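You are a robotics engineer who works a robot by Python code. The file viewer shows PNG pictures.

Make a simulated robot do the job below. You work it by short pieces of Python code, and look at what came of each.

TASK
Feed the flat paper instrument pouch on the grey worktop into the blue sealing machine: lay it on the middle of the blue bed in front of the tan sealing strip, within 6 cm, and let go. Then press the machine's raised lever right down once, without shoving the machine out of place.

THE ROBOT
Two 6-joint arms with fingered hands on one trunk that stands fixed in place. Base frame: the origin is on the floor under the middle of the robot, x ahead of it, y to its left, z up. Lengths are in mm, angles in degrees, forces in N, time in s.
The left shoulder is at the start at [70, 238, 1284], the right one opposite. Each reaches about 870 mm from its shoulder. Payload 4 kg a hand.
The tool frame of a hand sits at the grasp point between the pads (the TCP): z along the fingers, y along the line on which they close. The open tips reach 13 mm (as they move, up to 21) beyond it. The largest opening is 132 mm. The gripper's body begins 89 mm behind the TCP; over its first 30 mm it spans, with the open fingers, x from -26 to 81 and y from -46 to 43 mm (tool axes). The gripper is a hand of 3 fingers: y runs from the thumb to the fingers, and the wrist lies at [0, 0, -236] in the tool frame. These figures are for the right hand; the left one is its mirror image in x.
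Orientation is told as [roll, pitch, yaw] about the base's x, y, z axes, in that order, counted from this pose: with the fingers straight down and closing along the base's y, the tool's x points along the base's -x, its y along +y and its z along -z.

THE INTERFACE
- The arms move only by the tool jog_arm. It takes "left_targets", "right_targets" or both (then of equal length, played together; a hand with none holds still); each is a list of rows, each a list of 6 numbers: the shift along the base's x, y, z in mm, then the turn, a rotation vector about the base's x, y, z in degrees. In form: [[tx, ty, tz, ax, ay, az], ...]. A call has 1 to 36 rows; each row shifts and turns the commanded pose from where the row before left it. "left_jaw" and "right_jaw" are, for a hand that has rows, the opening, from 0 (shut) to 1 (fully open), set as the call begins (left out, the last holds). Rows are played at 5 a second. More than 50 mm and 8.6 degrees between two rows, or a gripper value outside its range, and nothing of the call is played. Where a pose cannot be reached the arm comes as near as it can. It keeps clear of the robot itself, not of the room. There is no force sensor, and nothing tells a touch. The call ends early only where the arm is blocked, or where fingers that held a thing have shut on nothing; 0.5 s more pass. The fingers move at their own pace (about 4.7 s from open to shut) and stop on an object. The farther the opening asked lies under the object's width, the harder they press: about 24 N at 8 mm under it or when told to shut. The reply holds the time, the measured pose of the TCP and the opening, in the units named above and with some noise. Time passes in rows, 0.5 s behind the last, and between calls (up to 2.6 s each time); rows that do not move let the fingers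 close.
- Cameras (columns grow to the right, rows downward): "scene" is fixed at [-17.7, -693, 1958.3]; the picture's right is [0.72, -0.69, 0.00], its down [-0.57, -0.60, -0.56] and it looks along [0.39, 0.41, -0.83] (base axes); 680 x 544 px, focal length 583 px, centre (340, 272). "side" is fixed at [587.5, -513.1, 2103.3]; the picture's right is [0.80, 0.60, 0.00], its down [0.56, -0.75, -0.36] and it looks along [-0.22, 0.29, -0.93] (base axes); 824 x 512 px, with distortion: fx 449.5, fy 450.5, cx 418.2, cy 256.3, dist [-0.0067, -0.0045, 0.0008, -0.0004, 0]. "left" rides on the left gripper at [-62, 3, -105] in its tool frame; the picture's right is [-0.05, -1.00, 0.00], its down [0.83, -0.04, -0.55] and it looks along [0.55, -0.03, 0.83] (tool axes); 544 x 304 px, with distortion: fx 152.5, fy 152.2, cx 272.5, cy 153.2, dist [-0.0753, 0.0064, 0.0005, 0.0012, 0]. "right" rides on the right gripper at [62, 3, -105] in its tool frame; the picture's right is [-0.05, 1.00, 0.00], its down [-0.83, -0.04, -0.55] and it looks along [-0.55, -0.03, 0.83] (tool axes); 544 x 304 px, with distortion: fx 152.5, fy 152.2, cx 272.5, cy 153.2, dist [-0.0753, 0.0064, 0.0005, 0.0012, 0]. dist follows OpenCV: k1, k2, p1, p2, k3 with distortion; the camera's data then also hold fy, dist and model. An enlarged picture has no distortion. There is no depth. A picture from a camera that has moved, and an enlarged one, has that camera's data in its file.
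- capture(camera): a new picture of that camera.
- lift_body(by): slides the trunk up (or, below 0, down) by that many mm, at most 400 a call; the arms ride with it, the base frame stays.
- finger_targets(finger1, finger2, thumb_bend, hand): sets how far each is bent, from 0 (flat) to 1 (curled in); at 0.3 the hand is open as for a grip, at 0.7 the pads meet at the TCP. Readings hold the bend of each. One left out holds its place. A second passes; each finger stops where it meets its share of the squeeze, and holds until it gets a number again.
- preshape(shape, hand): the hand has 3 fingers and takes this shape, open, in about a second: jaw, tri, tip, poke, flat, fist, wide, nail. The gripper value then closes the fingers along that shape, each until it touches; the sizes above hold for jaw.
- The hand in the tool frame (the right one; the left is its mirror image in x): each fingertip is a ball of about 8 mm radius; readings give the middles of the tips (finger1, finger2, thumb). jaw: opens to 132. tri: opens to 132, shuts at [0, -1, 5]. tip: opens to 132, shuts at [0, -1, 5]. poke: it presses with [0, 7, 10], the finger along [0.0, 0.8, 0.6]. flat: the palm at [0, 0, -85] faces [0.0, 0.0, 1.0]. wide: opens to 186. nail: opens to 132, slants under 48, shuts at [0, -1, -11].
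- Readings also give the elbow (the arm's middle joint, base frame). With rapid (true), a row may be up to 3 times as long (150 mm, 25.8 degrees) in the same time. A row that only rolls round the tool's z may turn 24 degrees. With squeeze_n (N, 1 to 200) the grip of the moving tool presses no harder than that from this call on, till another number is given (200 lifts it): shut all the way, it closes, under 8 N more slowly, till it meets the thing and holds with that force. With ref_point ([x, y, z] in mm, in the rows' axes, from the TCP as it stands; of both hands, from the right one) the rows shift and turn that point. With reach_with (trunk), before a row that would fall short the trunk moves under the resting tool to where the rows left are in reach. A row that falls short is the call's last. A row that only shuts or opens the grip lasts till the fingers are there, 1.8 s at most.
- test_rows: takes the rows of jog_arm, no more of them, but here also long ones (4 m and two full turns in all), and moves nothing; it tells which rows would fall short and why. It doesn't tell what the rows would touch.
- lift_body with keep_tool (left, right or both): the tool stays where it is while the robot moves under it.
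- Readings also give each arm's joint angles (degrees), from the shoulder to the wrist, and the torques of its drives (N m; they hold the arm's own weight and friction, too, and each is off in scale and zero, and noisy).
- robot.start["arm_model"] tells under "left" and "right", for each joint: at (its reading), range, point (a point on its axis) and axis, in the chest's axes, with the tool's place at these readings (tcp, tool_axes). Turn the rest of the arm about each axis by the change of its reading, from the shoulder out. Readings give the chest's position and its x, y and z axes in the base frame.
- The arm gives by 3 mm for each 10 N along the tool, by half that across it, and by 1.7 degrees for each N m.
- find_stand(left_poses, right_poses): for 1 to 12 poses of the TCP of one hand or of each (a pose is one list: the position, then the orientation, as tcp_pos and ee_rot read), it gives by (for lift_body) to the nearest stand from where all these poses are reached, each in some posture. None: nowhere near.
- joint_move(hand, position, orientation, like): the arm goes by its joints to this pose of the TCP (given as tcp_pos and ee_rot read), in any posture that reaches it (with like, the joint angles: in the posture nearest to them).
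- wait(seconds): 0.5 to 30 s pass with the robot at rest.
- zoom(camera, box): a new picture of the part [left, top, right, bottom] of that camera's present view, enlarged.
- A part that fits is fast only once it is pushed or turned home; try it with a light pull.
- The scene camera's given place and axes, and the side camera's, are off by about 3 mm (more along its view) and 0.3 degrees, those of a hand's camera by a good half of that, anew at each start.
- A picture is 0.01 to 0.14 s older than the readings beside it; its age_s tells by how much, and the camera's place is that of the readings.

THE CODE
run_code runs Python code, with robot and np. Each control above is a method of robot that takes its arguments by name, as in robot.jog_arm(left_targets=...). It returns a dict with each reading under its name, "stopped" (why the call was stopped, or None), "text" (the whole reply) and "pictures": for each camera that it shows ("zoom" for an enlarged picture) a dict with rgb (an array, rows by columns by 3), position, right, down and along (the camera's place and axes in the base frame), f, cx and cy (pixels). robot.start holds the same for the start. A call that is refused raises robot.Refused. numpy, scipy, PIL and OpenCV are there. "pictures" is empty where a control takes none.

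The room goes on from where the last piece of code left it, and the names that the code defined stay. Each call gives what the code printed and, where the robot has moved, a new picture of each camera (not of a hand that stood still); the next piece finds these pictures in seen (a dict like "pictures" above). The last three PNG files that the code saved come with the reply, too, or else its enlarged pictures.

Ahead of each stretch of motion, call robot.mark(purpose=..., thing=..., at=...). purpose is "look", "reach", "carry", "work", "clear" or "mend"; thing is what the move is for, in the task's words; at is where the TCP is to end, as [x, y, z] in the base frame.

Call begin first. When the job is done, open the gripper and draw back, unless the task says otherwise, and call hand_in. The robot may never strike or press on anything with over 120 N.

Request:
begin()

```text
The code runs in /workdir/runs/start0.
time: 0.0
left_tcp_pos: [314.2, 326.0, 1262.6]
left_ee_rot: [0.0, 0.0, 0.0]
left_opening: 131.7
left_shape: jaw
left_bend: [0.3, 0.3, 0.3]
left_fingertips: [[-11.5, 74.1, 5.1], [12.3, 73.7, 4.6], [0.1, -74.9, 3.3]]
left_joint angles: [18.8, 144.7, 0.0, 127.3, -34.0, 77.8, -69.0]
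left_joint torques: [2.67, 6.28, -0.03, -4.79, 0.02, 0.01, -0.1]
left_elbow: [16.4, 423.5, 1543.0]
right_tcp_pos: [326.7, -347.5, 1263.1]
right_ee_rot: [0.1, 0.1, -0.1]
right_opening: 131.9
right_shape: jaw
right_bend: [0.3, 0.3, 0.3]
right_fingertips: [[12.3, 73.7, 5.1], [-11.6, 73.7, 4.9], [-0.4, -75.5, 4.1]]
right_joint angles: [17.5, 139.7, 0.0, 123.9, -38.7, 81.0, 111.5]
right_joint torques: [3.55, 7.77, 0.14, -4.52, 0.1, 0.06, -0.05]
right_elbow: [25.1, -441.9, 1525.9]
trunk travel left (down, up): [-730.0, 210.0]
chest position: [1.2, -0.5, 1284.2]
chest axes: [[1.0, 0.0, -0.001], [0.0, 1.0, 0.0001], [0.001, -0.0001, 1.0]]
at 0 s; pictures: scene, right, left, side
```

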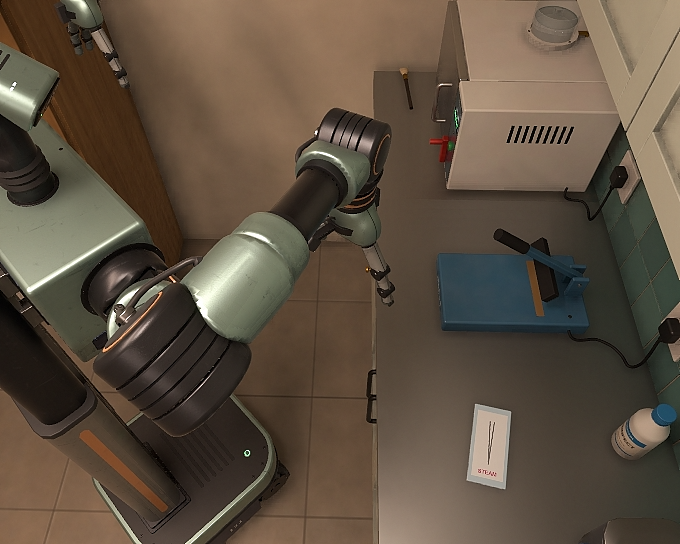

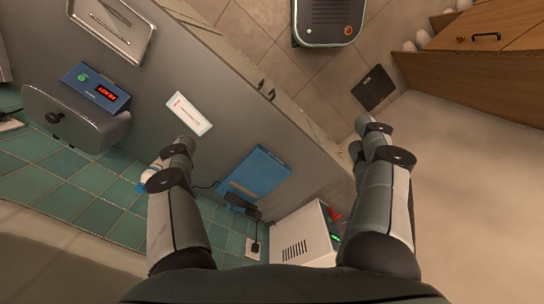

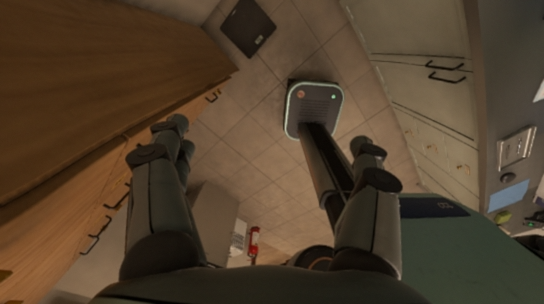

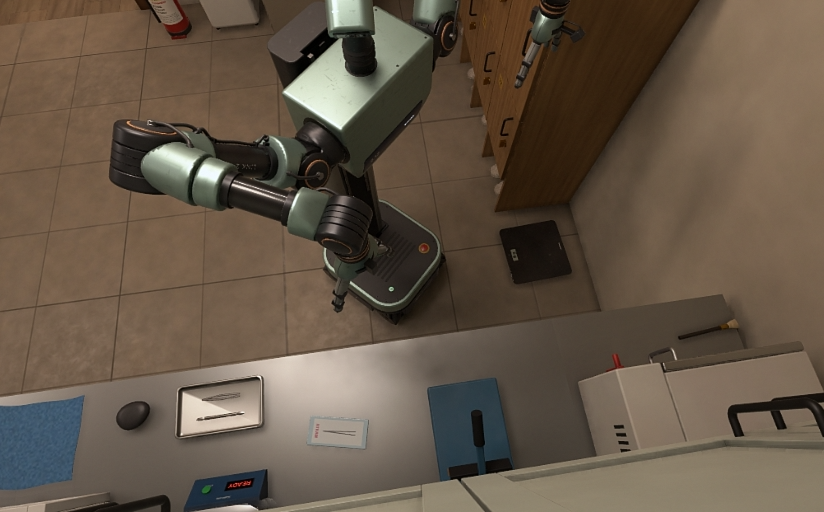

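```python
from PIL import Image
import cv2, json
S=robot.start
print(S.keys())
for k,p in S['pictures'].items():
    print(k,{a:b for a,b in p.items() if a!='rgb'})
print(S['arm_model'])
def save(p,n): Image.fromarray(np.asarray(p['rgb']).astype(np.uint8)).save(n)
z1=robot.zoom(camera='scene',box=[430,390,555,500])['pictures']['zoom']
z2=robot.zoom(camera='scene',box=[420,205,610,357])['pictures']['zoom']
z3=robot.zoom(camera='side',box=[280,395,400,470])['pictures']['zoom']
print({a:b for a,b in z1.items() if a!='rgb'}, z1['rgb'].shape)
```

```text
dict_keys(['stopped', 'text', 'time', 'left_tcp_pos', 'left_ee_rot', 'left_opening', 'left_shape', 'left_bend', 'left_fingertips', 'left_joint angles', 'left_joint torques', 'left_elbow', 'right_tcp_pos', 'right_ee_rot', 'right_opening', 'right_shape', 'right_bend', 'right_fingertips', 'right_joint angles', 'right_joint torques', 'right_elbow', 'trunk travel left (down, up)', 'chest position', 'chest axes', 'pictures', 'arm_model'])
scene {'position': array([ -17.7, -693. , 1958.3]), 'right': array([ 0.725 , -0.6888,  0.    ]), 'down': array([-0.5691, -0.599 , -0.5633]), 'along': array([ 0.388 ,  0.4084, -0.8263]), 'f': 582.8, 'cx': 340.0, 'cy': 272.0, 'age_s': 0.05}
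right {'position': array([ 264.5, -345.2, 1369.2]), 'right': array([ 5.210e-02,  9.987e-01, -7.000e-04]), 'down': array([ 0.8314, -0.0431,  0.554 ]), 'along': array([ 0.5533, -0.0294, -0.8324]), 'f': 152.5, 'cx': 272.5, 'cy': 153.2, 'fy': 152.2, 'dist': array([-0.0753,  0.0064,  0.0005,  0.0012,  0.    ]), 'model': 'radial', 'age_s': 0.038}
left {'position': array([ 374.5,  329. , 1369.2]), 'right': array([ 5.090e-02, -9.988e-01,  4.000e-04]), 'down': array([-0.8303, -0.042 ,  0.5558]), 'along': array([-0.5551, -0.0286, -0.8314]), 'f': 152.5, 'cx': 272.5, 'cy': 153.2, 'fy': 152.2, 'dist': array([-0.0753,  0.0064,  0.0005,  0.0012,  0.    ]), 'model': 'radial', 'age_s': 0.028}
side {'position': array([ 587.5, -513.1, 2103.3]), 'right': array([0.8015, 0.598 , 0.    ]), 'down': array([ 0.5572, -0.7467, -0.3633]), 'along': array([-0.2173,  0.2912, -0.9317]), 'f': 449.5, 'cx': 418.2, 'cy': 256.3, 'fy': 450.5, 'dist': array([-0.0067, -0.0045,  0.0008, -0.0004,  0.    ]), 'model': 'radial', 'age_s': 0.029}
{'left': {'at': [18.84, 144.68, 0.0, 127.29, -34.05, 77.82, -69.0], 'range': [[-66.0, 170.0], [-23.0, 147.0], [0.0, 0.0], [2.0, 144.0], [-164.0, 164.0], [-115.0, 115.0], [-172.0, 172.0]], 'point': [[68.7, 168.0, 0.5], [68.7, 237.8, 0.5], [43.3, 293.4, 74.7], [12.3, 423.1, 257.6], [115.3, 401.5, 260.6], [311.1, 326.4, 215.6], [311.2, 326.4, 160.6]], 'axis': [[0.0, -1.0, 0.0001], [0.9461, 0.0, 0.3239], [0.0, 0.0, 0.0], [0.1873, 0.8158, -0.5471], [-0.9128, 0.3503, 0.21], [0.3584, 0.9336, 0.0003], [-0.001, 0.0, 1.0]], 'slides': [False, False, False, False, False, False, False], 'tcp': [311.4, 326.4, -20.8], 'tool_axes': [[-1.0, 0.0001, -0.001], [0.0001, 1.0, 0.0], [0.001, 0.0, -1.0]]}, 'right': {'at': [17.48, 139.68, 0.0, 123.94, -38.67, 80.97, 111.45], 'range': [[-66.0, 170.0],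 [-23.0, 147.0], [0.0, 0.0], [2.0, 144.0], [-164.0, 164.0], [-115.0, 115.0], [-172.0, 172.0]], 'point': [[68.7, -167.8, 0.5], [68.7, -237.6, 0.5], [46.6, -299.8, 70.4], [23.6, -444.9, 242.6], [126.6, -424.5, 249.9], [323.8, -347.0, 216.5], [323.9, -347.0, 161.5]], 'axis': [[0.0, -1.0, 0.0001], [-0.9535, 0.0, -0.3014], [0.0, 0.0, 0.0], [-0.195, 0.7625, 0.6169], [0.9193, 0.3612, -0.1559], [-0.3658, 0.9307, -0.0003], [0.0011, 0.0001, -1.0]], 'slides': [False, False, False, False, False, False, False], 'tcp': [324.1, -347.0, -19.9], 'tool_axes': [[-1.0, 0.0, -0.0011], [0.0, 1.0, 0.0001], [0.0011, 0.0001, -1.0]]}}
{'position': array([ -17.7, -693. , 1958.3]), 'right': array([ 0.725 , -0.6888,  0.    ]), 'down': array([-0.5691, -0.599 , -0.5633]), 'along': array([ 0.388 ,  0.4084, -0.8263]), 'f': 2882.1, 'cx': -414.2, 'cy': -583.6, 'age_s': 0.05} (544, 680, 3)
at 0 s; pictures: 002_zoom.png, 003_zoom.png, 004_zoom.png
```

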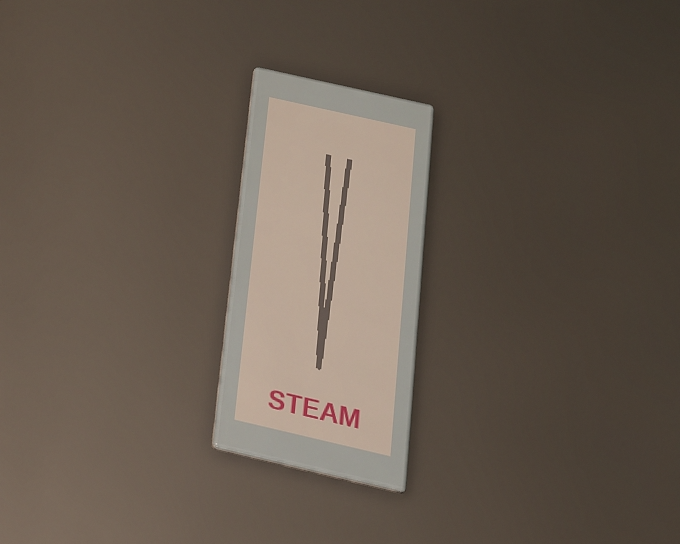

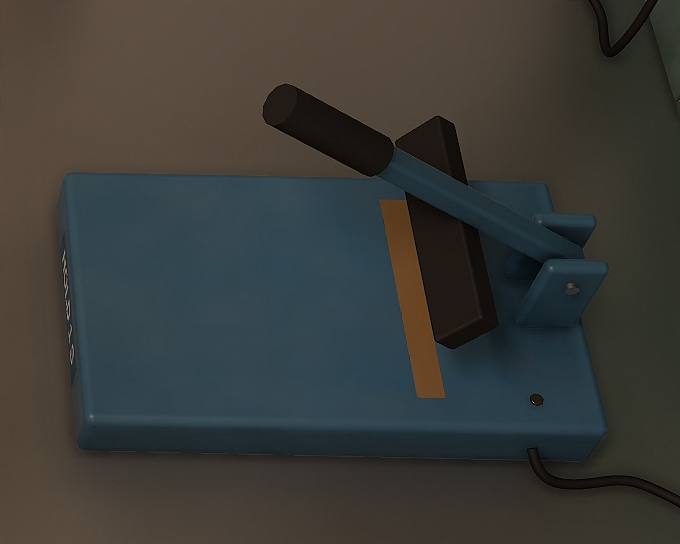

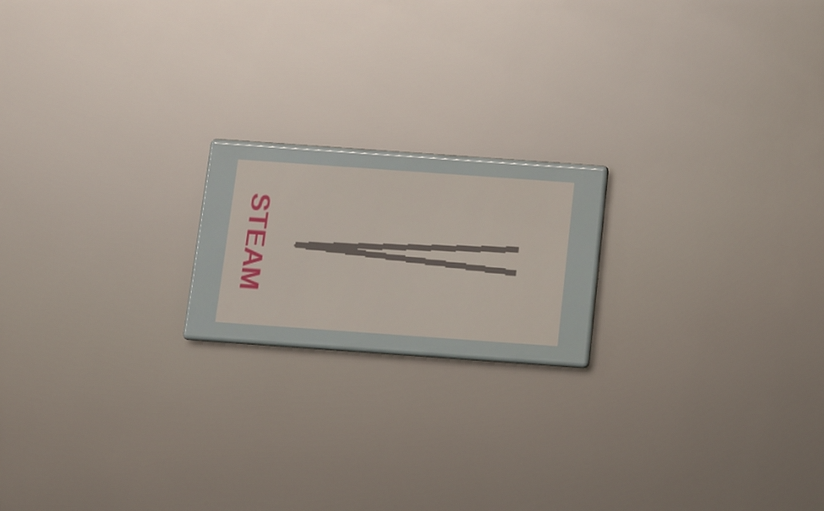

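```python
np.set_printoptions(precision=1,suppress=True)
def ray(p,u,v):
    if 'dist' in p:
        K=np.array([[p['f'],0,p['cx']],[0,p.get('fy',p['f']),p['cy']],[0,0,1]])
        x,y=cv2.undistortPointsIter(np.array([[[u,v]]],float),K,np.array(p['dist']),None,None,(3,100,1e-9))[0,0]
    else: x=(u-p['cx'])/p['f'];y=(v-p['cy'])/p.get('fy',p['f'])
    d=x*np.array(p['right'])+y*np.array(p['down'])+np.array(p['along'])
    return np.array(p['position'],float),d/np.linalg.norm(d)
def tri(*obs):
    A=np.zeros((3,3));b=np.zeros(3);rs=[ray(*o) for o in obs]
    for o,d in rs:
        M=np.eye(3)-np.outer(d,d);A+=M;b+=M@o
    X=np.linalg.solve(A,b)
    return X,np.array([np.linalg.norm(np.cross(X-o,d)) for o,d in rs])
def onz(p,u,v,z):
    o,d=ray(p,u,v);return o+d*(z-o[2])/d[2]
def proj(p,X):
    r=np.array(X,float)-p['position'];c=np.array([r@p['right'],r@p['down'],r@p['along']])
    K=np.array([[p['f'],0,p['cx']],[0,p.get('fy',p['f']),p['cy']],[0,0,1]])
    return cv2.projectPoints(c[None],np.zeros(3),np.zeros(3),K,np.array(p.get('dist',np.zeros(5))))[0][0,0]
for a,b in [((269,97),(574,183)),((416,129),(558,346)),((390.5,456),(215.5,322)),((235,419),(237.5,160)),((319,369),(294.5,244.5))]:
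    print(tri((z1,*a),(z3,*b)))
print()
for a,b in [((254,67),(608,167)),((434,105),(588,366)),((405,490),(183,338)),((213,445),(213,140))]:
    print(tri((z1,*a),(z3,*b)))
z4=robot.zoom(camera='side',box=[385,370,565,490])['pictures']['zoom']
z5=robot.zoom(camera='right',box=[190,135,330,225])['pictures']['zoom']
z6=robot.zoom(camera='right',box=[140,85,240,145])['pictures']['zoom']
```

```text
(array([ 461.4, -576.8,  878.3]), array([0.5, 0.5]))
(array([ 492.5, -624.2,  878.5]), array([0.4, 0.4]))
(array([ 386. , -693.4,  879.7]), array([0.4, 0.4]))
(array([ 355.1, -646.1,  880.2]), array([0.5, 0.5]))
(array([ 391.8, -655.8,  879.9]), array([0.3, 0.3]))

(array([ 467.9, -564.8,  876.1]), array([0.6, 0.6]))
(array([ 505.6, -623. ,  878. ]), array([0.3, 0.3]))
(array([ 380. , -704.5,  880.2]), array([0.6, 0.6]))
(array([ 342.6, -646.5,  878.5]), array([0.5, 0.5]))
at 0 s; pictures: 005_zoom.png, 006_zoom.png, 007_zoom.png
```

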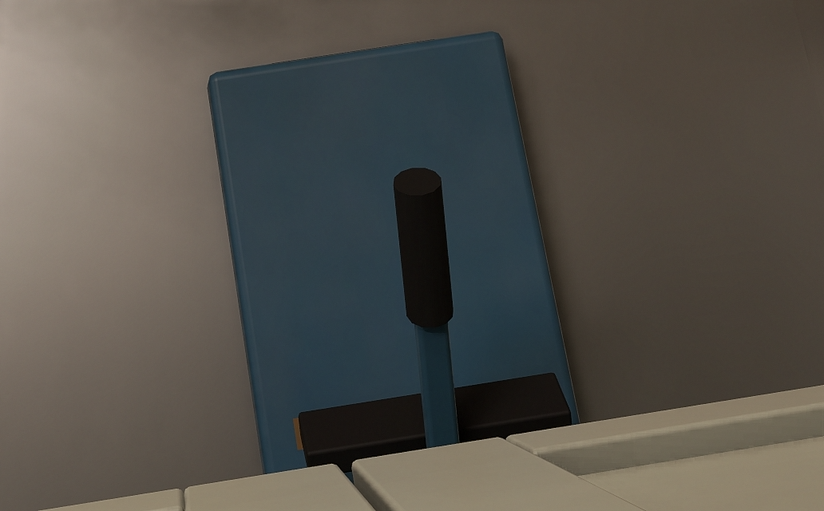

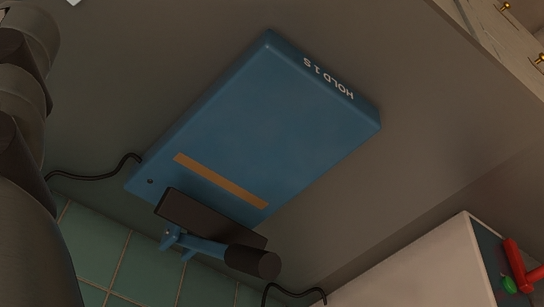

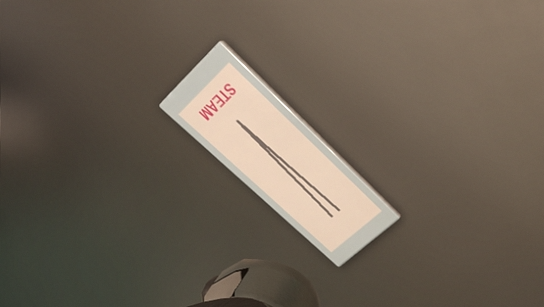

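```python
for a,b,c in [((269,97),(574,183),(382,210)),((416,129),(558,346),(332,253)),((390.5,456),(215.5,322),(179,114)),((235,419),(237.5,160),(229,63)),((319,369),(294.5,244.5),(238,121))]:
    print(tri((z1,*a),(z3,*b),(z6,*c)))
print('bed')
print(tri((z2,90,418),(z4,217,78),(z5,268,46)))
print(tri((z2,70,177),(z4,497,37),(z5,379,126)))
print('strip')
print(tri((z2,417,398),(z4,293,419),(z5,179,153)))
print(tri((z2,445.5,398),(z4,297,449),(z5,173,160)))
print(tri((z2,380,199),(z5,269,204)))
print('lever end')
print(tri((z2,280,104),(z4,417.5,181),(z5,270,266)))
print('pivot', tri((z2,572,289),(z5,166,233)))
print('lamp', tri((z2,537,399),(z5,150,181)))
za=robot.zoom(camera='scene',box=[460,460,515,500])['pictures']['zoom']
zb=robot.zoom(camera='scene',box=[485,215,600,325])['pictures']['zoom']
zc=robot.zoom(camera='right',box=[205,175,285,225])['pictures']['zoom']
```

```text
(array([ 460.6, -577.2,  878.7]), array([1. , 1. , 1.6]))
(array([ 491.8, -624.6,  880. ]), array([0.7, 0.9, 1.1]))
(array([ 384.7, -693.7,  881.1]), array([1. , 1.6, 2.3]))
(array([ 353.9, -646.4,  881.3]), array([0.9, 1.4, 2.1]))
(array([ 390.9, -656.1,  880.6]), array([0.8, 1.1, 1.6]))
bed
(array([ 548.2, -412.9,  907.1]), array([0.6, 0.2, 0.5]))
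(array([ 670.7, -291. ,  905.5]), array([0.4, 0.4, 0.7]))
strip
(array([ 691.1, -537.1,  916.6]), array([2.2, 1.1, 1.4]))
(array([ 702.3, -547.8,  916.8]), array([1.6, 0.6, 1.2]))
(array([ 788.4, -436.9,  918.1]), array([1.2, 1.2]))
lever end
(array([ 663.3, -408.4, 1096. ]), array([1.5, 0.6, 1.2]))
pivot (array([ 778.6, -561.4,  966.7]), array([1.3, 1.3]))
lamp (array([ 736.5, -584.4,  919.4]), array([0.3, 0.3]))
at 0 s; pictures: 008_zoom.png, 009_zoom.png, 010_zoom.png
```

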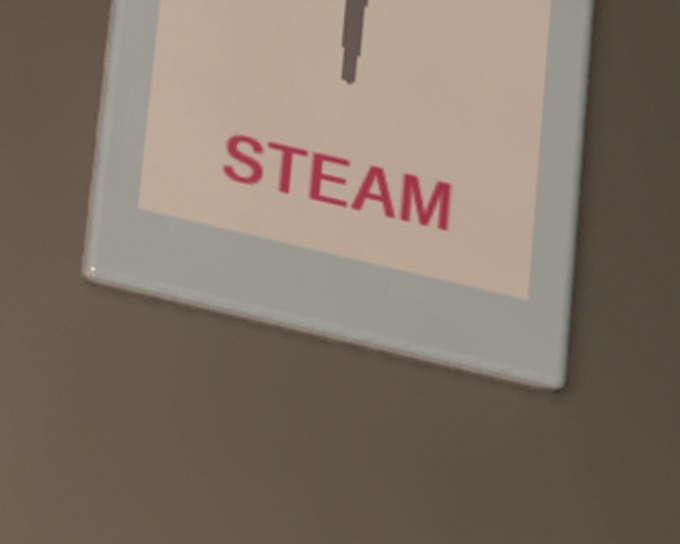

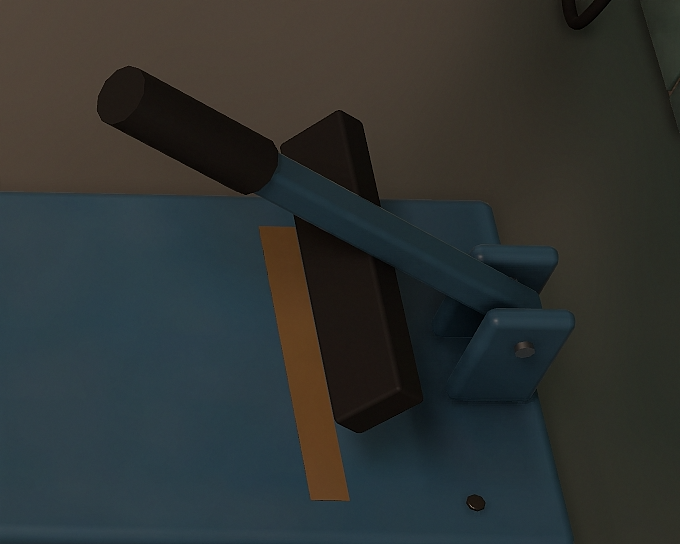

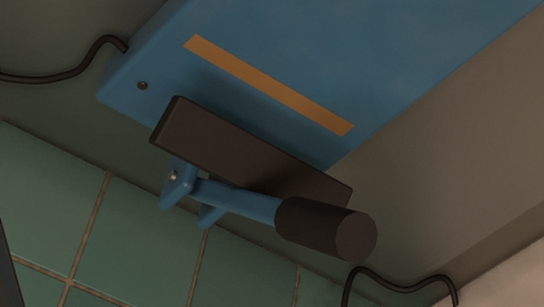

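```python
print('strip')
for a,c in [((310.5,500),(196,35)),((349.5,500),(184,47)),((259.5,226),(354,126))]:
    print(tri((zb,*a),(zc,*c)))
print('pivot',tri((zb,524,350),(zc,173,176)))
print('lever end',tri((zb,121,95),(zc,357,238),(z4,417.5,181)))
print('grip start',tri((zb,259,167),(z4,430,315),(zc,284,216)))
for z in (912,916):
  print(z)
  for n,uv in dict(fr=(82,421),fl=(65,173),bl=(548,181),br=(607,430),s1=(417,398),s2=(445.5,398),s3=(380,199)).items():
    print(n,onz(z2,*uv,z))
  for n,uv in dict(fr=(214,73),fl=(501,31),s1=(293,419),s2=(297,449)).items():
    print('side',n,onz(z4,*uv,z))
for z in (872,875,878):
    print(z,onz(z2,79,449,z),onz(z2,589,460,z),onz(z5,268,28,z),onz(z5,379,111,z))
# worktop edges
sc=S['pictures']['scene'];sd=S['pictures']['side']
zd=robot.zoom(camera='scene',box=[355,50,455,130])['pictures']['zoom']
ze=robot.zoom(camera='side',box=[660,275,780,355])['pictures']['zoom']
zf=robot.zoom(camera='side',box=[300,405,380,455])['pictures']['zoom']
```

```text
strip
(array([ 688.7, -536. ,  919. ]), array([1.2, 1.2]))
(array([ 700.9, -547.2,  918. ]), array([1., 1.]))
(array([ 787.9, -437.3,  918.4]), array([1.1, 1.1]))
pivot (array([ 780.5, -561. ,  963.8]), array([1.1, 1.1]))
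lever end (array([ 663.3, -408.4, 1096.3]), array([1.9, 1.6, 0.7]))
grip start (array([ 706.7, -455. , 1053.1]), array([1.6, 1.9, 2.5]))
912
fr [ 540.1 -412.4  912. ]
fl [ 666.2 -289.7  912. ]
bl [ 878.4 -499.7  912. ]
br [ 753.2 -622.9  912. ]
s1 [ 691.8 -535.6  912. ]
s2 [ 703.7 -547.   912. ]
s3 [ 791.8 -436.2  912. ]
side fr [ 545.3 -411.9  912. ]
side fl [ 670.2 -288.2  912. ]
side s1 [ 692.6 -537.2  912. ]
side s2 [ 703.3 -548.4  912. ]
916
fr [ 537.9 -413.5  916. ]
fl [ 663.6 -291.2  916. ]
bl [ 874.9 -500.4  916. ]
br [ 750.2 -623.2  916. ]
s1 [ 689.1 -536.2  916. ]
s2 [ 701.  -547.5  916. ]
s3 [ 788.7 -437.2  916. ]
side fr [ 545.5 -412.2  916. ]
side fl [ 669.9 -288.9  916. ]
side s1 [ 692.2 -537.2  916. ]
side s2 [ 702.9 -548.2  916. ]
872 [ 545.8 -412.8  872. ] [ 757.6 -624.2  872. ] [ 546.3 -415.6  872. ] [ 675.2 -286.8  872. ]
875 [ 544.2 -413.6  875. ] [ 755.5 -624.4  875. ] [ 544.6 -415.2  875. ] [ 672.7 -287.1  875. ]
878 [ 542.6 -414.4  878. ] [ 753.3 -624.6  878. ] [ 542.9 -414.8  878. ] [ 670.3 -287.5  878. ]
at 0 s; pictures: 011_zoom.png, 012_zoom.png, 013_zoom.png
```

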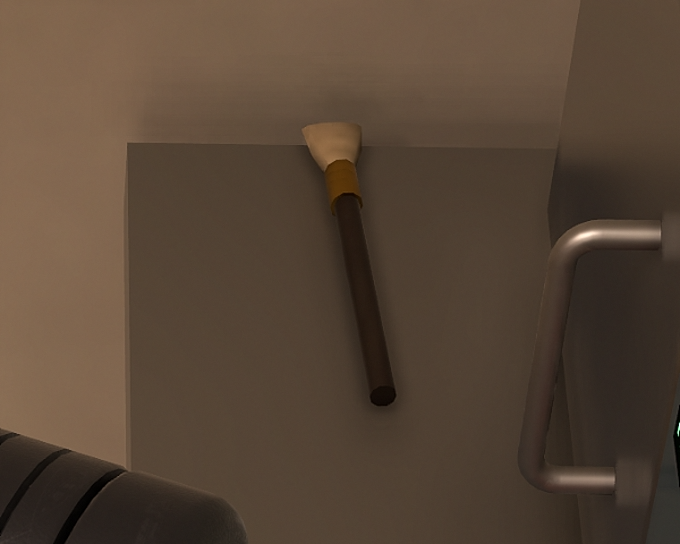

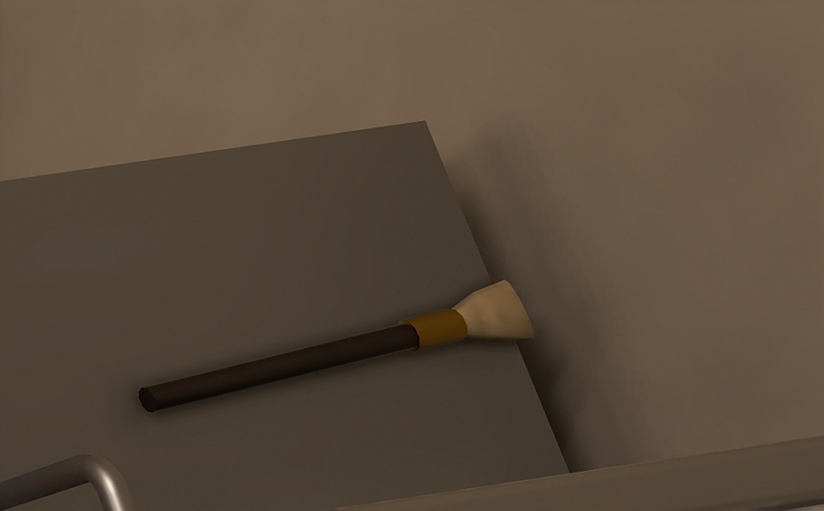

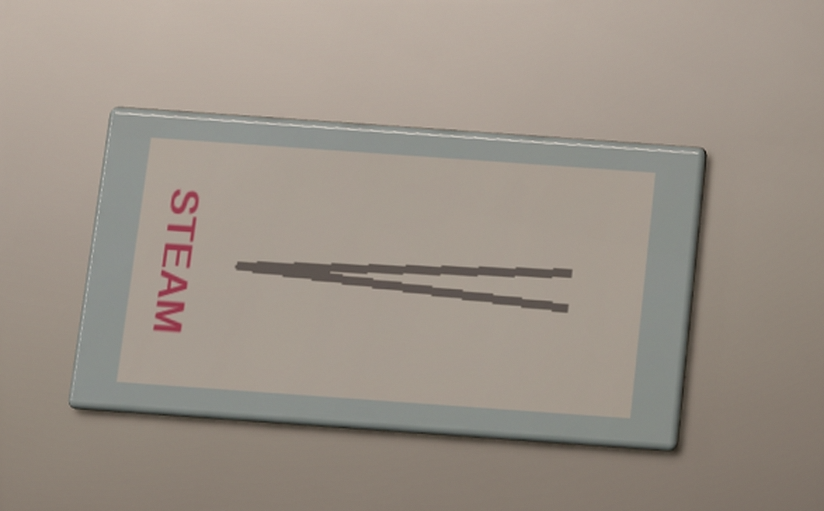

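```python
print('corner',tri((zd,127.5,143),(ze,426,121)))
for z in (875,):
    print(onz(sc,378,540,z),onz(sc,376,300,z),onz(sd,0,395,z),onz(sd,400,340,z),onz(ze,426,121,z))
zg=robot.zoom(camera='scene',box=[320,205,445,315])['pictures']['zoom']
zh=robot.zoom(camera='side',box=[480,0,620,95])['pictures']['zoom']
zi=robot.zoom(camera='right',box=[160,88,220,140])['pictures']['zoom']
```

```text
corner (array([1072.2,  308.6,  858.3]), array([0.6, 0.6]))
[ 155.5 -605.1  875. ] [ 497.  -265.1  875. ] [ -350.  -1103.4   875. ] [ 407.7 -355.4  875. ] [1065.6  298.3  875. ]
at 0 s; pictures: 014_zoom.png, 015_zoom.png, 016_zoom.png
```

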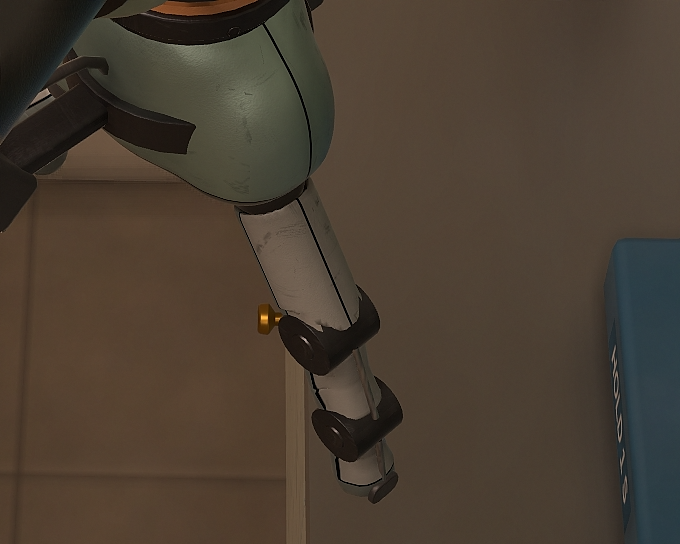

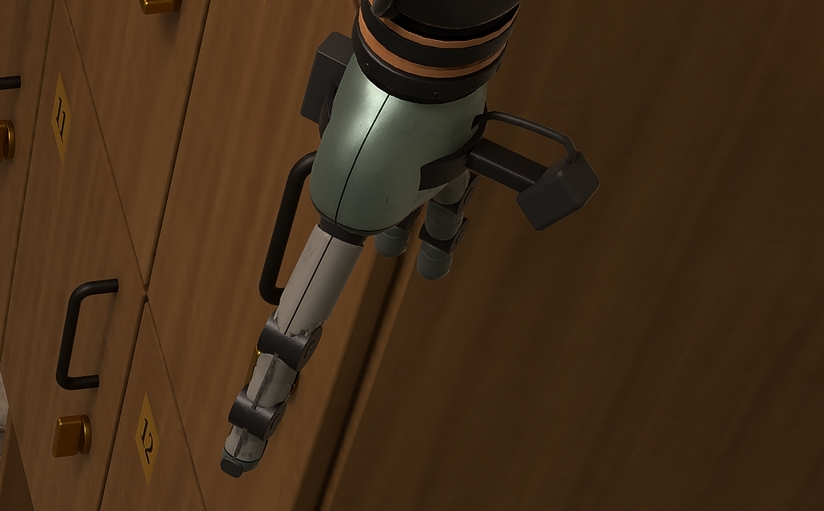

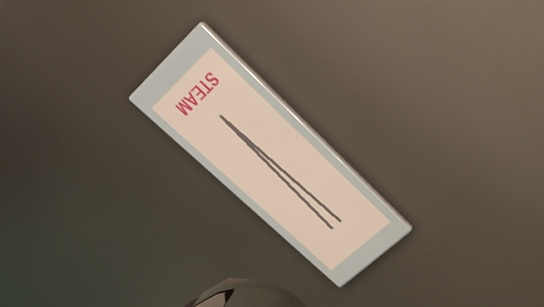

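```python
from scipy.spatial.transform import Rotation as Rot, Slerp
U=np.array([1,1,0])/2**.5; W=np.array([1,-1,0])/2**.5; Z=np.array([0,0,1.])
def uwz(X): X=np.array(X); return np.array([X@U,X@W,X[2]])
def xyz(u,w,z): return u*U+w*W+z*Z
def line_wz(o1,o2):
    (a,d),(b,e)=ray(*o1),ray(*o2)
    a,d,b,e=[uwz(q)[1:] for q in (a,d,b,e)]
    t=np.linalg.solve(np.c_[d,-e],b-a);return a+t[0]*d
print('cabinet edge',line_wz((sc,655,218),(sd,560,464)))
print('worktop edge',line_wz((sc,376.5,420),(sd,350,347)))
for p in [[*xyz(179,720,935),0,0,-45],[*xyz(179,780,1110),0,0,-45],[*xyz(179,745,985),0,0,-45],[381,-662,895,0,0,33]]:
    print(np.array(p),robot.find_stand(right_poses=[p])['text'])
zg=robot.zoom(camera='scene',box=[270,90,450,315])['pictures']['zoom']
zh=robot.zoom(camera='side',box=[280,180,420,320])['pictures']['zoom']
zi=robot.zoom(camera='scene',box=[30,0,150,96])['pictures']['zoom']
```

```text
cabinet edge [ 848.7 1409.9]
worktop edge [537.7 868.9]
[ 635.7 -382.5  935.     0.     0.   -45. ] by: 0.0
[ 678.1 -425.  1110.     0.     0.   -45. ] by: None
[ 653.4 -400.2  985.     0.     0.   -45. ] by: None
[ 381 -662  895    0    0   33] by: 0.0
at 0 s; pictures: scene, side, 021_zoom.png, 022_zoom.png, 023_zoom.png
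```

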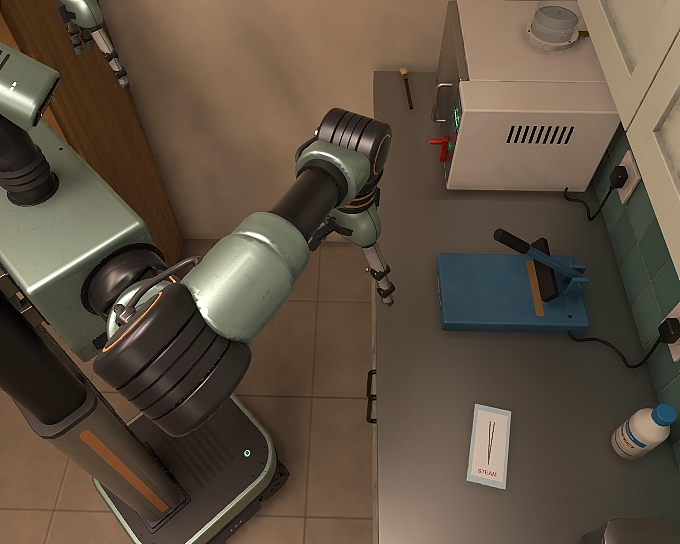

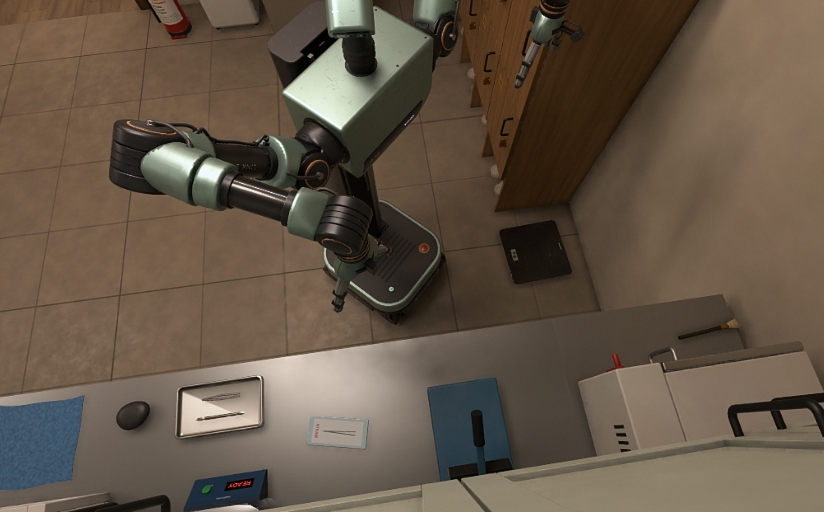

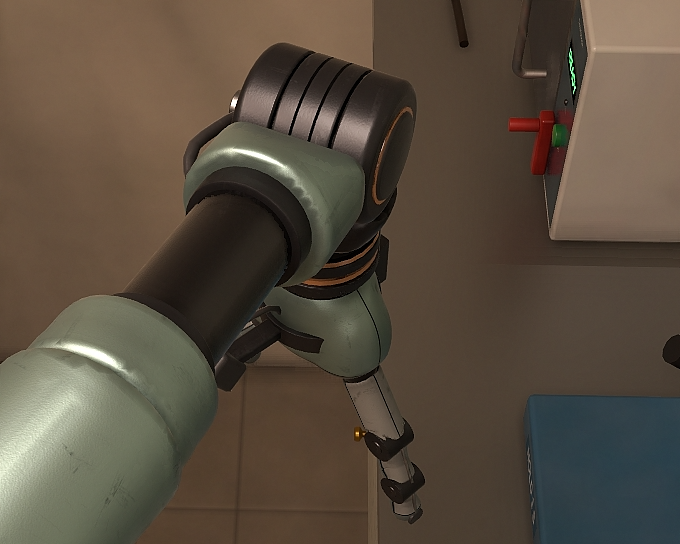

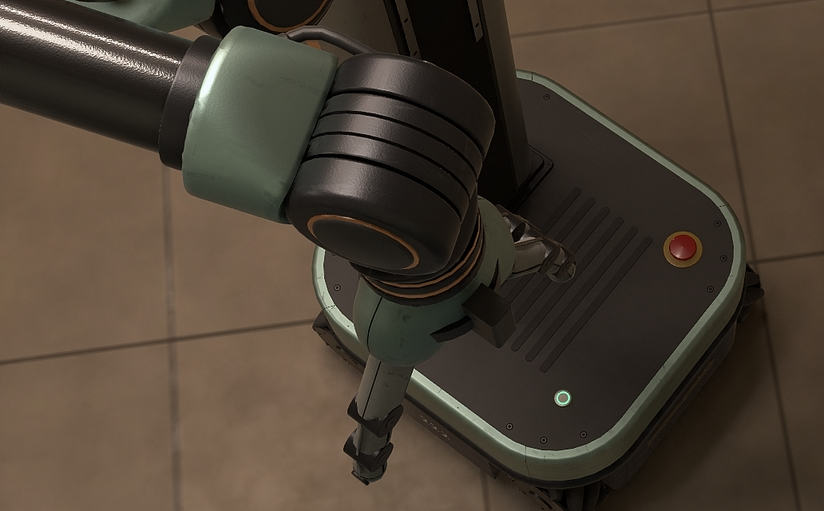

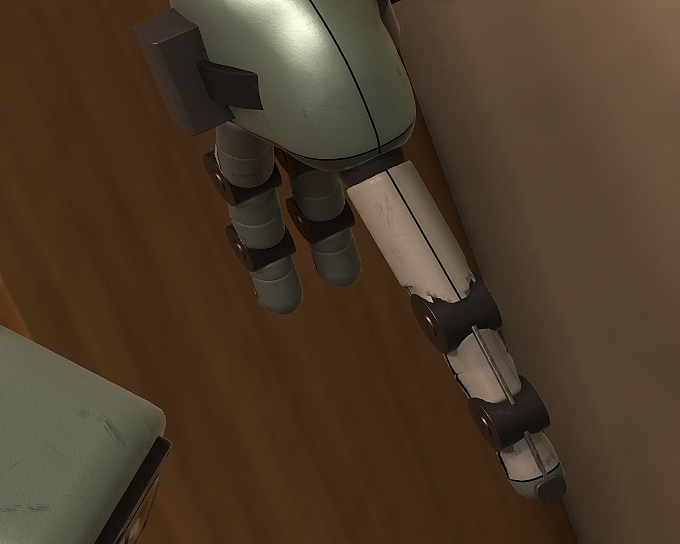

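```python
from scipy.optimize import least_squares
M=S['arm_model']['right']
R0=np.diag([-1.,1,-1])
def Rof(rpy): return Rot.from_euler('xyz',rpy,degrees=True).as_matrix()@R0
def rpyof(R): return Rot.from_matrix(R@R0.T).as_euler('xyz',degrees=True)
chest=np.array(S['chest position'])
def fk(q,ch=None,full=False):
    ch=chest if ch is None else ch
    R=np.eye(3);t=np.zeros(3);pts=[]
    for i in range(7):
        a=np.array(M['axis'][i]);p=np.array(M['point'][i])
        pts.append(R@p+t+ch)
        if not a.any(): continue
        Ri=Rot.from_rotvec(a/np.linalg.norm(a)*np.radians(q[i]-M['at'][i])).as_matrix()
        t=t+R@(p-Ri@p);R=R@Ri
    out=(R@np.array(M['tcp'])+t+ch,R@np.array(M['tool_axes']).T)
    return (*out,pts) if full else out
idx=[0,1,3,4,5,6];lo=np.array(M['range'])[idx,0];hi=np.array(M['range'])[idx,1]
def ik(P,R,q0,ch=None):
    def f(x):
        q=np.zeros(7);q[idx]=x;p,r=fk(q,ch)
        return np.r_[p-P,300*Rot.from_matrix(r@R.T).as_rotvec()]
    s=least_squares(f,np.clip(np.array(q0)[idx],lo+.01,hi-.01),bounds=(lo,hi))
    q=np.zeros(7);q[idx]=s.x;return q,np.linalg.norm(s.fun)
q=np.array(S['right_joint angles'])
for p in [[381,-662,1000,0,0,33],[381,-662,895,0,0,33],[*xyz(50,650,980),0,0,-30],[*xyz(179,650,950),0,0,-45],[*xyz(179,700,935),0,0,-45],[*xyz(179,720,935),0,0,-45],[*xyz(179,720,935),0,-10,-45],[*xyz(179,780,1110),0,-45,-45],[*xyz(179,780,1110),0,-35,-45],[*xyz(179,745,985),0,-30,-45],[*xyz(179,745,985),0,-15,-45],[*xyz(179,745,985),0,0,-45]]:
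    q,e=ik(np.array(p[:3]),Rof(p[3:]),q);print(np.array(p),q,round(e,1),'elbow',fk(q,full=True)[2][3], Rof(p[3:])[:,2].round(2))
T=np.array(S['right_tcp_pos'])
# box on the hand
for uv in [(480,285),(508,300),(494,322),(466,310),(515,327),(501,348)]:
    o,d=ray(zh,*uv)
    print(uv,[ (o+d*(T[1]+dy-o[1])/d[1]-T) for dy in (-12,12)])
print(tri((zg,389,238),(zh,494,322))[0]-T,tri((zg,386,278),(zh,501,348))[0]-T)
def overlay(p,pts,name,r=2):
    im=np.ascontiguousarray(np.asarray(p['rgb']).astype(np.uint8)).copy()
    for X in pts:
        u,v=proj(p,X);cv2.circle(im,(int(round(u*16)),int(round(v*16))),int(r*16),(0,255,0),-1,cv2.LINE_AA,4)
    Image.fromarray(im).save(name)
def ball(p,c,r=8,n=16):
    d=c-p['position'];d/=np.linalg.norm(d);a=np.cross(d,[1,0,0.3]);a/=np.linalg.norm(a);b=np.cross(d,a)
    return [c+r*(a*np.cos(t)+b*np.sin(t)) for t in np.linspace(0,2*np.pi,n,endpoint=False)]
def tips(r): return [np.array(r['right_tcp_pos'])+Rof(r['right_ee_rot'])@np.array(t) for t in r['right_fingertips']]
a=robot.zoom(camera='scene',box=[350,265,420,325])['pictures']['zoom']
b=robot.zoom(camera='side',box=[310,280,370,325])['pictures']['zoom']
overlay(a,ball(a,tips(S)[2]),'a.png',1);overlay(b,ball(b,tips(S)[2]),'b.png',1)
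```

```text
[ 381 -662 1000    0    0   33] [ -8.8  90.    0.   75.5 -87.7  82.8  42.3] 10.9 elbow [  99.5 -558.6 1280.2] [ 0.  0. -1.]
[ 381 -662  895    0    0   33] [  -4.6   73.2    0.    72.7 -104.8   80.7   40.2] 0.0 elbow [  92.4 -544.9 1189.9] [ 0.  0. -1.]
[ 495.  -424.3  980.     0.     0.   -30. ] [  22.    41.7    0.    99.1 -134.1  115.   127.4] 23.8 elbow [ 187.4 -451.5 1074.3] [ 0.  0. -1.]
[ 586.2 -333.   950.     0.     0.   -45. ] [  39.    15.3    0.    77.1 -164.   115.   132.4] 18.3 elbow [ 288.  -322.8 1063.6] [ 0.  0. -1.]
[ 621.5 -368.4  935.     0.     0.   -45. ] [  45.1   17.4    0.    64.2 -164.   109.3  128. ] 17.2 elbow [ 307.8 -334.1 1090.2] [ 0.  0. -1.]
[ 635.7 -382.5  935.     0.     0.   -45. ] [  48.2   18.2    0.    58.2 -164.   106.4  126. ] 20.0 elbow [ 317.  -338.4 1104.5] [ 0.  0. -1.]
[ 635.7 -382.5  935.     0.   -10.   -45. ] [  39.7   19.6    0.    72.6 -164.   103.7  128.1] 36.1 elbow [ 285.9 -345.9 1071.8] [ 0.1 -0.1 -1. ]
[ 678.1 -425.  1110.     0.   -45.   -45. ] [  36.7   31.8    0.    99.1 -164.    96.4  126.9] 91.2 elbow [ 256.9 -407.  1084.4] [ 0.5 -0.5 -0.7]
[ 678.1 -425.  1110.     0.   -35.   -45. ] [  43.6   28.5    0.    91.3 -164.   103.5  125.5] 77.1 elbow [ 286.1 -390.9 1101.6] [ 0.4 -0.4 -0.8]
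[ 653.4 -400.2  985.     0.   -30.   -45. ] [  31.8   25.5    0.    90.3 -164.    96.6  129.1] 71.0 elbow [ 247.9 -376.1 1054.8] [ 0.3 -0.3 -0.9]
[ 653.4 -400.2  985.     0.   -15.   -45. ] [  42.6   21.9    0.    75.5 -164.   104.9  127.1] 44.6 elbow [ 293.6 -357.5 1086.4] [ 0.2 -0.2 -1. ]
[ 653.4 -400.2  985.     0.     0.   -45. ] [  55.1   19.7    0.    54.1 -164.   108.9  124.2] 24.9 elbow [ 334.7 -346.4 1137.2] [ 0.  0. -1.]
(480, 285) [array([ 51. , -12. , 195.4]), array([18.2, 12. , 94.6])]
(508, 300) [array([ 66.9, -12. , 202.8]), array([ 36.6,  12. , 103.2])]
(494, 322) [array([ 53.4, -12. , 153.5]), array([21. , 12. , 46.3])]
(466, 310) [array([ 35.5, -12. , 139.7]), array([ 0.2, 12. , 30.3])]
(515, 327) [array([ 67.1, -12. , 169.8]), array([36.8, 12. , 65.1])]
(501, 348) [array([ 53.2, -12. , 117.6]), array([20.8, 12. ,  4.7])]
[ 47.5  -8.  132.9] [48.1 -8.3 99.7]
at 0 s; pictures: a.png, b.png
```

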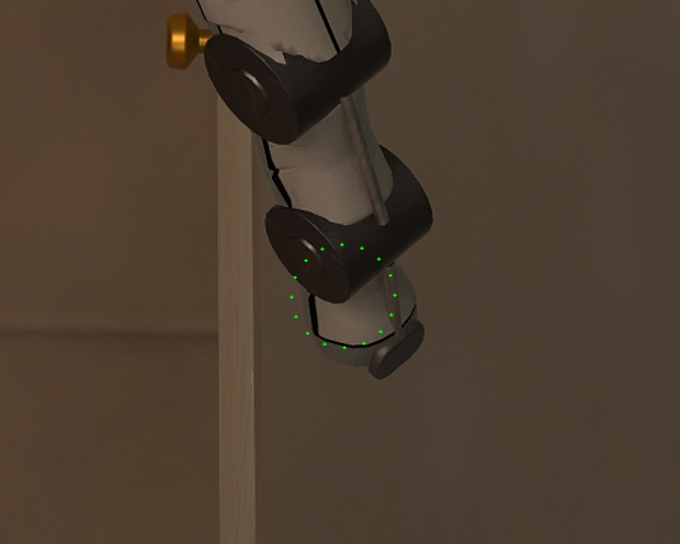

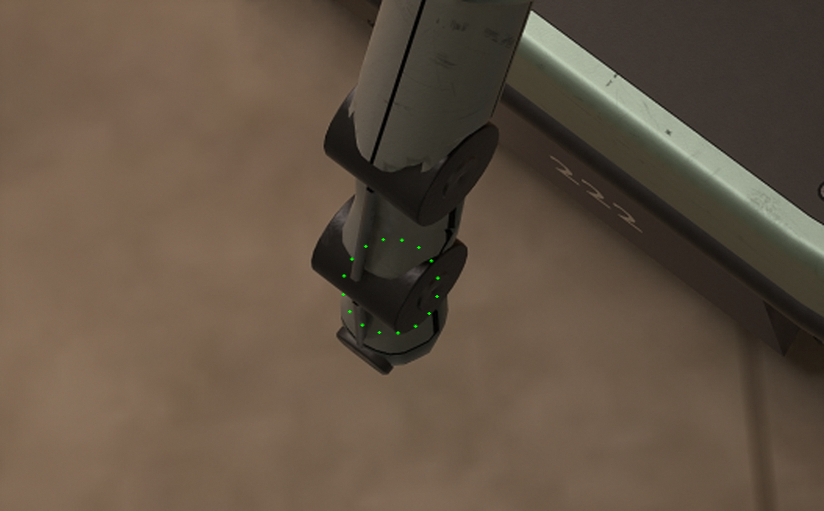

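```python
qs=np.array(S['right_joint angles'])
for dz in (0,80):
  print('trunk',dz)
  for p in [[423,-635,1000,0,0,33],[410,-630,980,0,0,33],[400,-650,950,0,0,33],[385,-660,930,0,0,33],[385,-660,910,0,0,33],[385,-660,890,0,0,33],[*xyz(50,650,980),0,0,-30],[*xyz(179,650,960),0,-7,-45],[*xyz(179,722,935),0,-7,-45],[*xyz(179,650,1000),0,-25,-45],[*xyz(179,700,1140),0,-35,-45],[*xyz(179,780,1110),0,-45,-45],[*xyz(179,780,1110),0,-25,-45],[*xyz(179,780,1110),0,-15,-45],[*xyz(179,745,985),0,-30,-45],[*xyz(179,745,985),0,-15,-45]]:
    ch=chest+[0,0,dz]
    q,e=ik(np.array(p[:3]),Rof(p[3:]),[-20,140,0,80,-40,60,100],ch);print(np.array(p),q,round(e,1),'elbow',fk(q,ch,full=True)[2][3])
print(robot.test_rows(right_targets=[[400-326.7,-650+347.5,950-1263,0,0,33],[-15,-10,-30,0,0,0],[0,0,-30,0,0,0]])['text'])
```

```text
trunk 0
[ 423 -635 1000    0    0   33] [-29.4 108.2   0.   77.5 -65.8  65.2  43.9] 0.0 elbow [ 145.2 -542.5 1357.6]
[ 410 -630  980    0    0   33] [-25.5 102.1   0.   80.7 -73.8  66.8  47.1] 0.0 elbow [ 125.9 -551.4 1332.8]
[ 400 -650  950    0    0   33] [-33.6 103.7   0.   76.4 -68.3  60.6  41.8] 0.0 elbow [ 136.8 -549.5 1331.5]
[ 385 -660  930    0    0   33] [-33.8 100.3   0.   75.4 -70.9  60.   40.4] 0.0 elbow [ 126.6 -553.4 1315.7]
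[ 385 -660  910    0    0   33] [-43.2 105.1   0.   73.8 -62.1  52.9  37.3] 0.0 elbow [ 149.  -547.4 1325.5]
[ 385 -660  890    0    0   33] [-51.4 109.2   0.   71.9 -53.5  47.3  33.5] 0.0 elbow [ 170.9 -540.8 1327.3]
[ 495.  -424.3  980.     0.     0.   -30. ] [-45.5 143.9   0.   96.3 -40.4  39.6 125.8] 0.0 elbow [ 275.5 -427.  1444.9]
[ 586.2 -333.   960.     0.    -7.   -45. ] [-46.9 147.    0.  100.4 -38.7  22.5 142.4] 92.5 elbow [ 286.4 -412.6 1446.9]
[ 637.1 -384.   935.     0.    -7.   -45. ] [-55.9 147.    0.   85.3 -22.   25.3 123.6] 97.8 elbow [ 309.2 -412.6 1410.8]
[ 586.2 -333.  1000.     0.   -25.   -45. ] [-39.5 147.    0.  107.1 -72.8  21.1 172. ] 100.4 elbow [ 263.8 -412.6 1473.3]
[ 621.5 -368.4 1140.     0.   -35.   -45. ] [-24.1 147.    0.  107.4 -77.7  30.6 172. ] 94.8 elbow [ 206.6 -412.6 1518.2]
[ 678.1 -425.  1110.     0.   -45.   -45. ] [-35.7 147.    0.   93.9 -83.9  24.6 172. ] 99.7 elbow [ 250.8 -412.6 1485.8]
[ 678.1 -425.  1110.     0.   -25.   -45. ] [-36.6 147.    0.   89.8 -54.   29.2 148.8] 89.2 elbow [ 254.2 -412.6 1482.7]
[ 678.1 -425.  1110.     0.   -15.   -45. ] [-39.4 147.    0.   81.7 -33.1  38.2 130.4] 93.0 elbow [ 263.5 -412.6 1473.6]
[ 653.4 -400.2  985.     0.   -30.   -45. ] [-48.5 147.    0.   93.7 -76.6  17.  172. ] 95.7 elbow [ 291.  -412.6 1440.5]
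[ 653.4 -400.2  985.     0.   -15.   -45. ] [-49.8 147.    0.   88.2 -38.9  23.4 138.1] 92.1 elbow [ 294.4 -412.6 1435.6]
trunk 80
[ 423 -635 1000    0    0   33] [-50.7 115.8   0.   73.1 -49.5  48.7  36.6] 0.0 elbow [ 196.7 -526.7 1430. ]
[ 410 -630  980    0    0   33] [-51.6 113.9   0.   75.4 -52.2  46.   38.4] 0.0 elbow [ 190.3 -531.  1422.2]
[ 400 -650  950    0    0   33] [-61.5 116.4   0.   69.3 -40.1  41.7  28.6] 0.0 elbow [ 209.4 -525.1 1406.6]
[ 385 -660  930    0    0   33] [-66.  116.1   0.   67.3 -35.3  39.3  23.9] 0.1 elbow [ 211.  -525.9 1394.9]
[ 385 -660  910    0    0   33] [   3.3   60.7    0.    64.4 -118.2   80.9   34.6] 0.0 elbow [ 109.1 -517.6 1210. ]
[ 385 -660  890    0    0   33] [   5.2   57.7    0.    61.1 -121.2   79.9   32.5] 0.0 elbow [ 115.5 -509.1 1197.1]
[ 495.  -424.3  980.     0.     0.   -30. ] [-59.  147.    0.   91.4 -34.3  29.8 121.5] 0.5 elbow [ 315.7 -412.6 1477.7]
[ 586.2 -333.   960.     0.    -7.   -45. ] [-57.7 147.    0.   97.  -32.8  13.7 135.6] 105.2 elbow [ 313.  -412.6 1483.3]
[ 637.1 -384.   935.     0.    -7.   -45. ] [-66.  147.    0.   81.8  -8.7  18.5 110.4] 113.2 elbow [ 327.6 -412.6 1447. ]
[ 586.2 -333.  1000.     0.   -25.   -45. ] [-51.3 147.    0.  101.4 -73.3  13.3 172. ] 114.2 elbow [ 298.4 -412.6 1509.5]
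[ 621.5 -368.4 1140.     0.   -35.   -45. ] [-34.6 147.    0.  103.3 -77.7  24.8 172. ] 101.5 elbow [ 247.1 -412.6 1569.1]
[ 678.1 -425.  1110.     0.   -45.   -45. ] [-46.1 147.    0.   88.9 -82.5  18.5 172. ] 112.5 elbow [ 284.3 -412.6 1529.6]
[ 678.1 -425.  1110.     0.   -25.   -45. ] [-45.8 147.    0.   89.3 -60.1  21.3 155.8] 89.7 elbow [ 283.4 -412.6 1530.8]
[ 678.1 -425.  1110.     0.   -15.   -45. ] [-48.  147.    0.   81.6 -32.2  30.1 130.3] 92.3 elbow [ 289.7 -412.6 1522.5]
[ 653.4 -400.2  985.     0.   -30.   -45. ] [-59.6 147.    0.   88.  -75.9   9.5 172. ] 110.5 elbow [ 316.8 -412.6 1475.2]
[ 653.4 -400.2  985.     0.   -15.   -45. ] [-59.9 147.    0.   85.3 -32.9  15.3 132.4] 103.2 elbow [ 317.3 -412.6 1474.1]
right hand would fall short: row 1, 2, 3 (row 1: joint 5 at its end (1 is at the shoulder); short by 344.0 mm and 26.0 degrees; another posture of the arm reaches the last pose; with reach_with the robot looks for a place from which the rows are in reach)
right fingertips at the last pose, as now bent (base frame): [[333.0, -604.0, 886.0], [353.0, -591.0, 886.0], [425.0, -723.0, 887.0]]
at 0 s; pictures: scene, side
```

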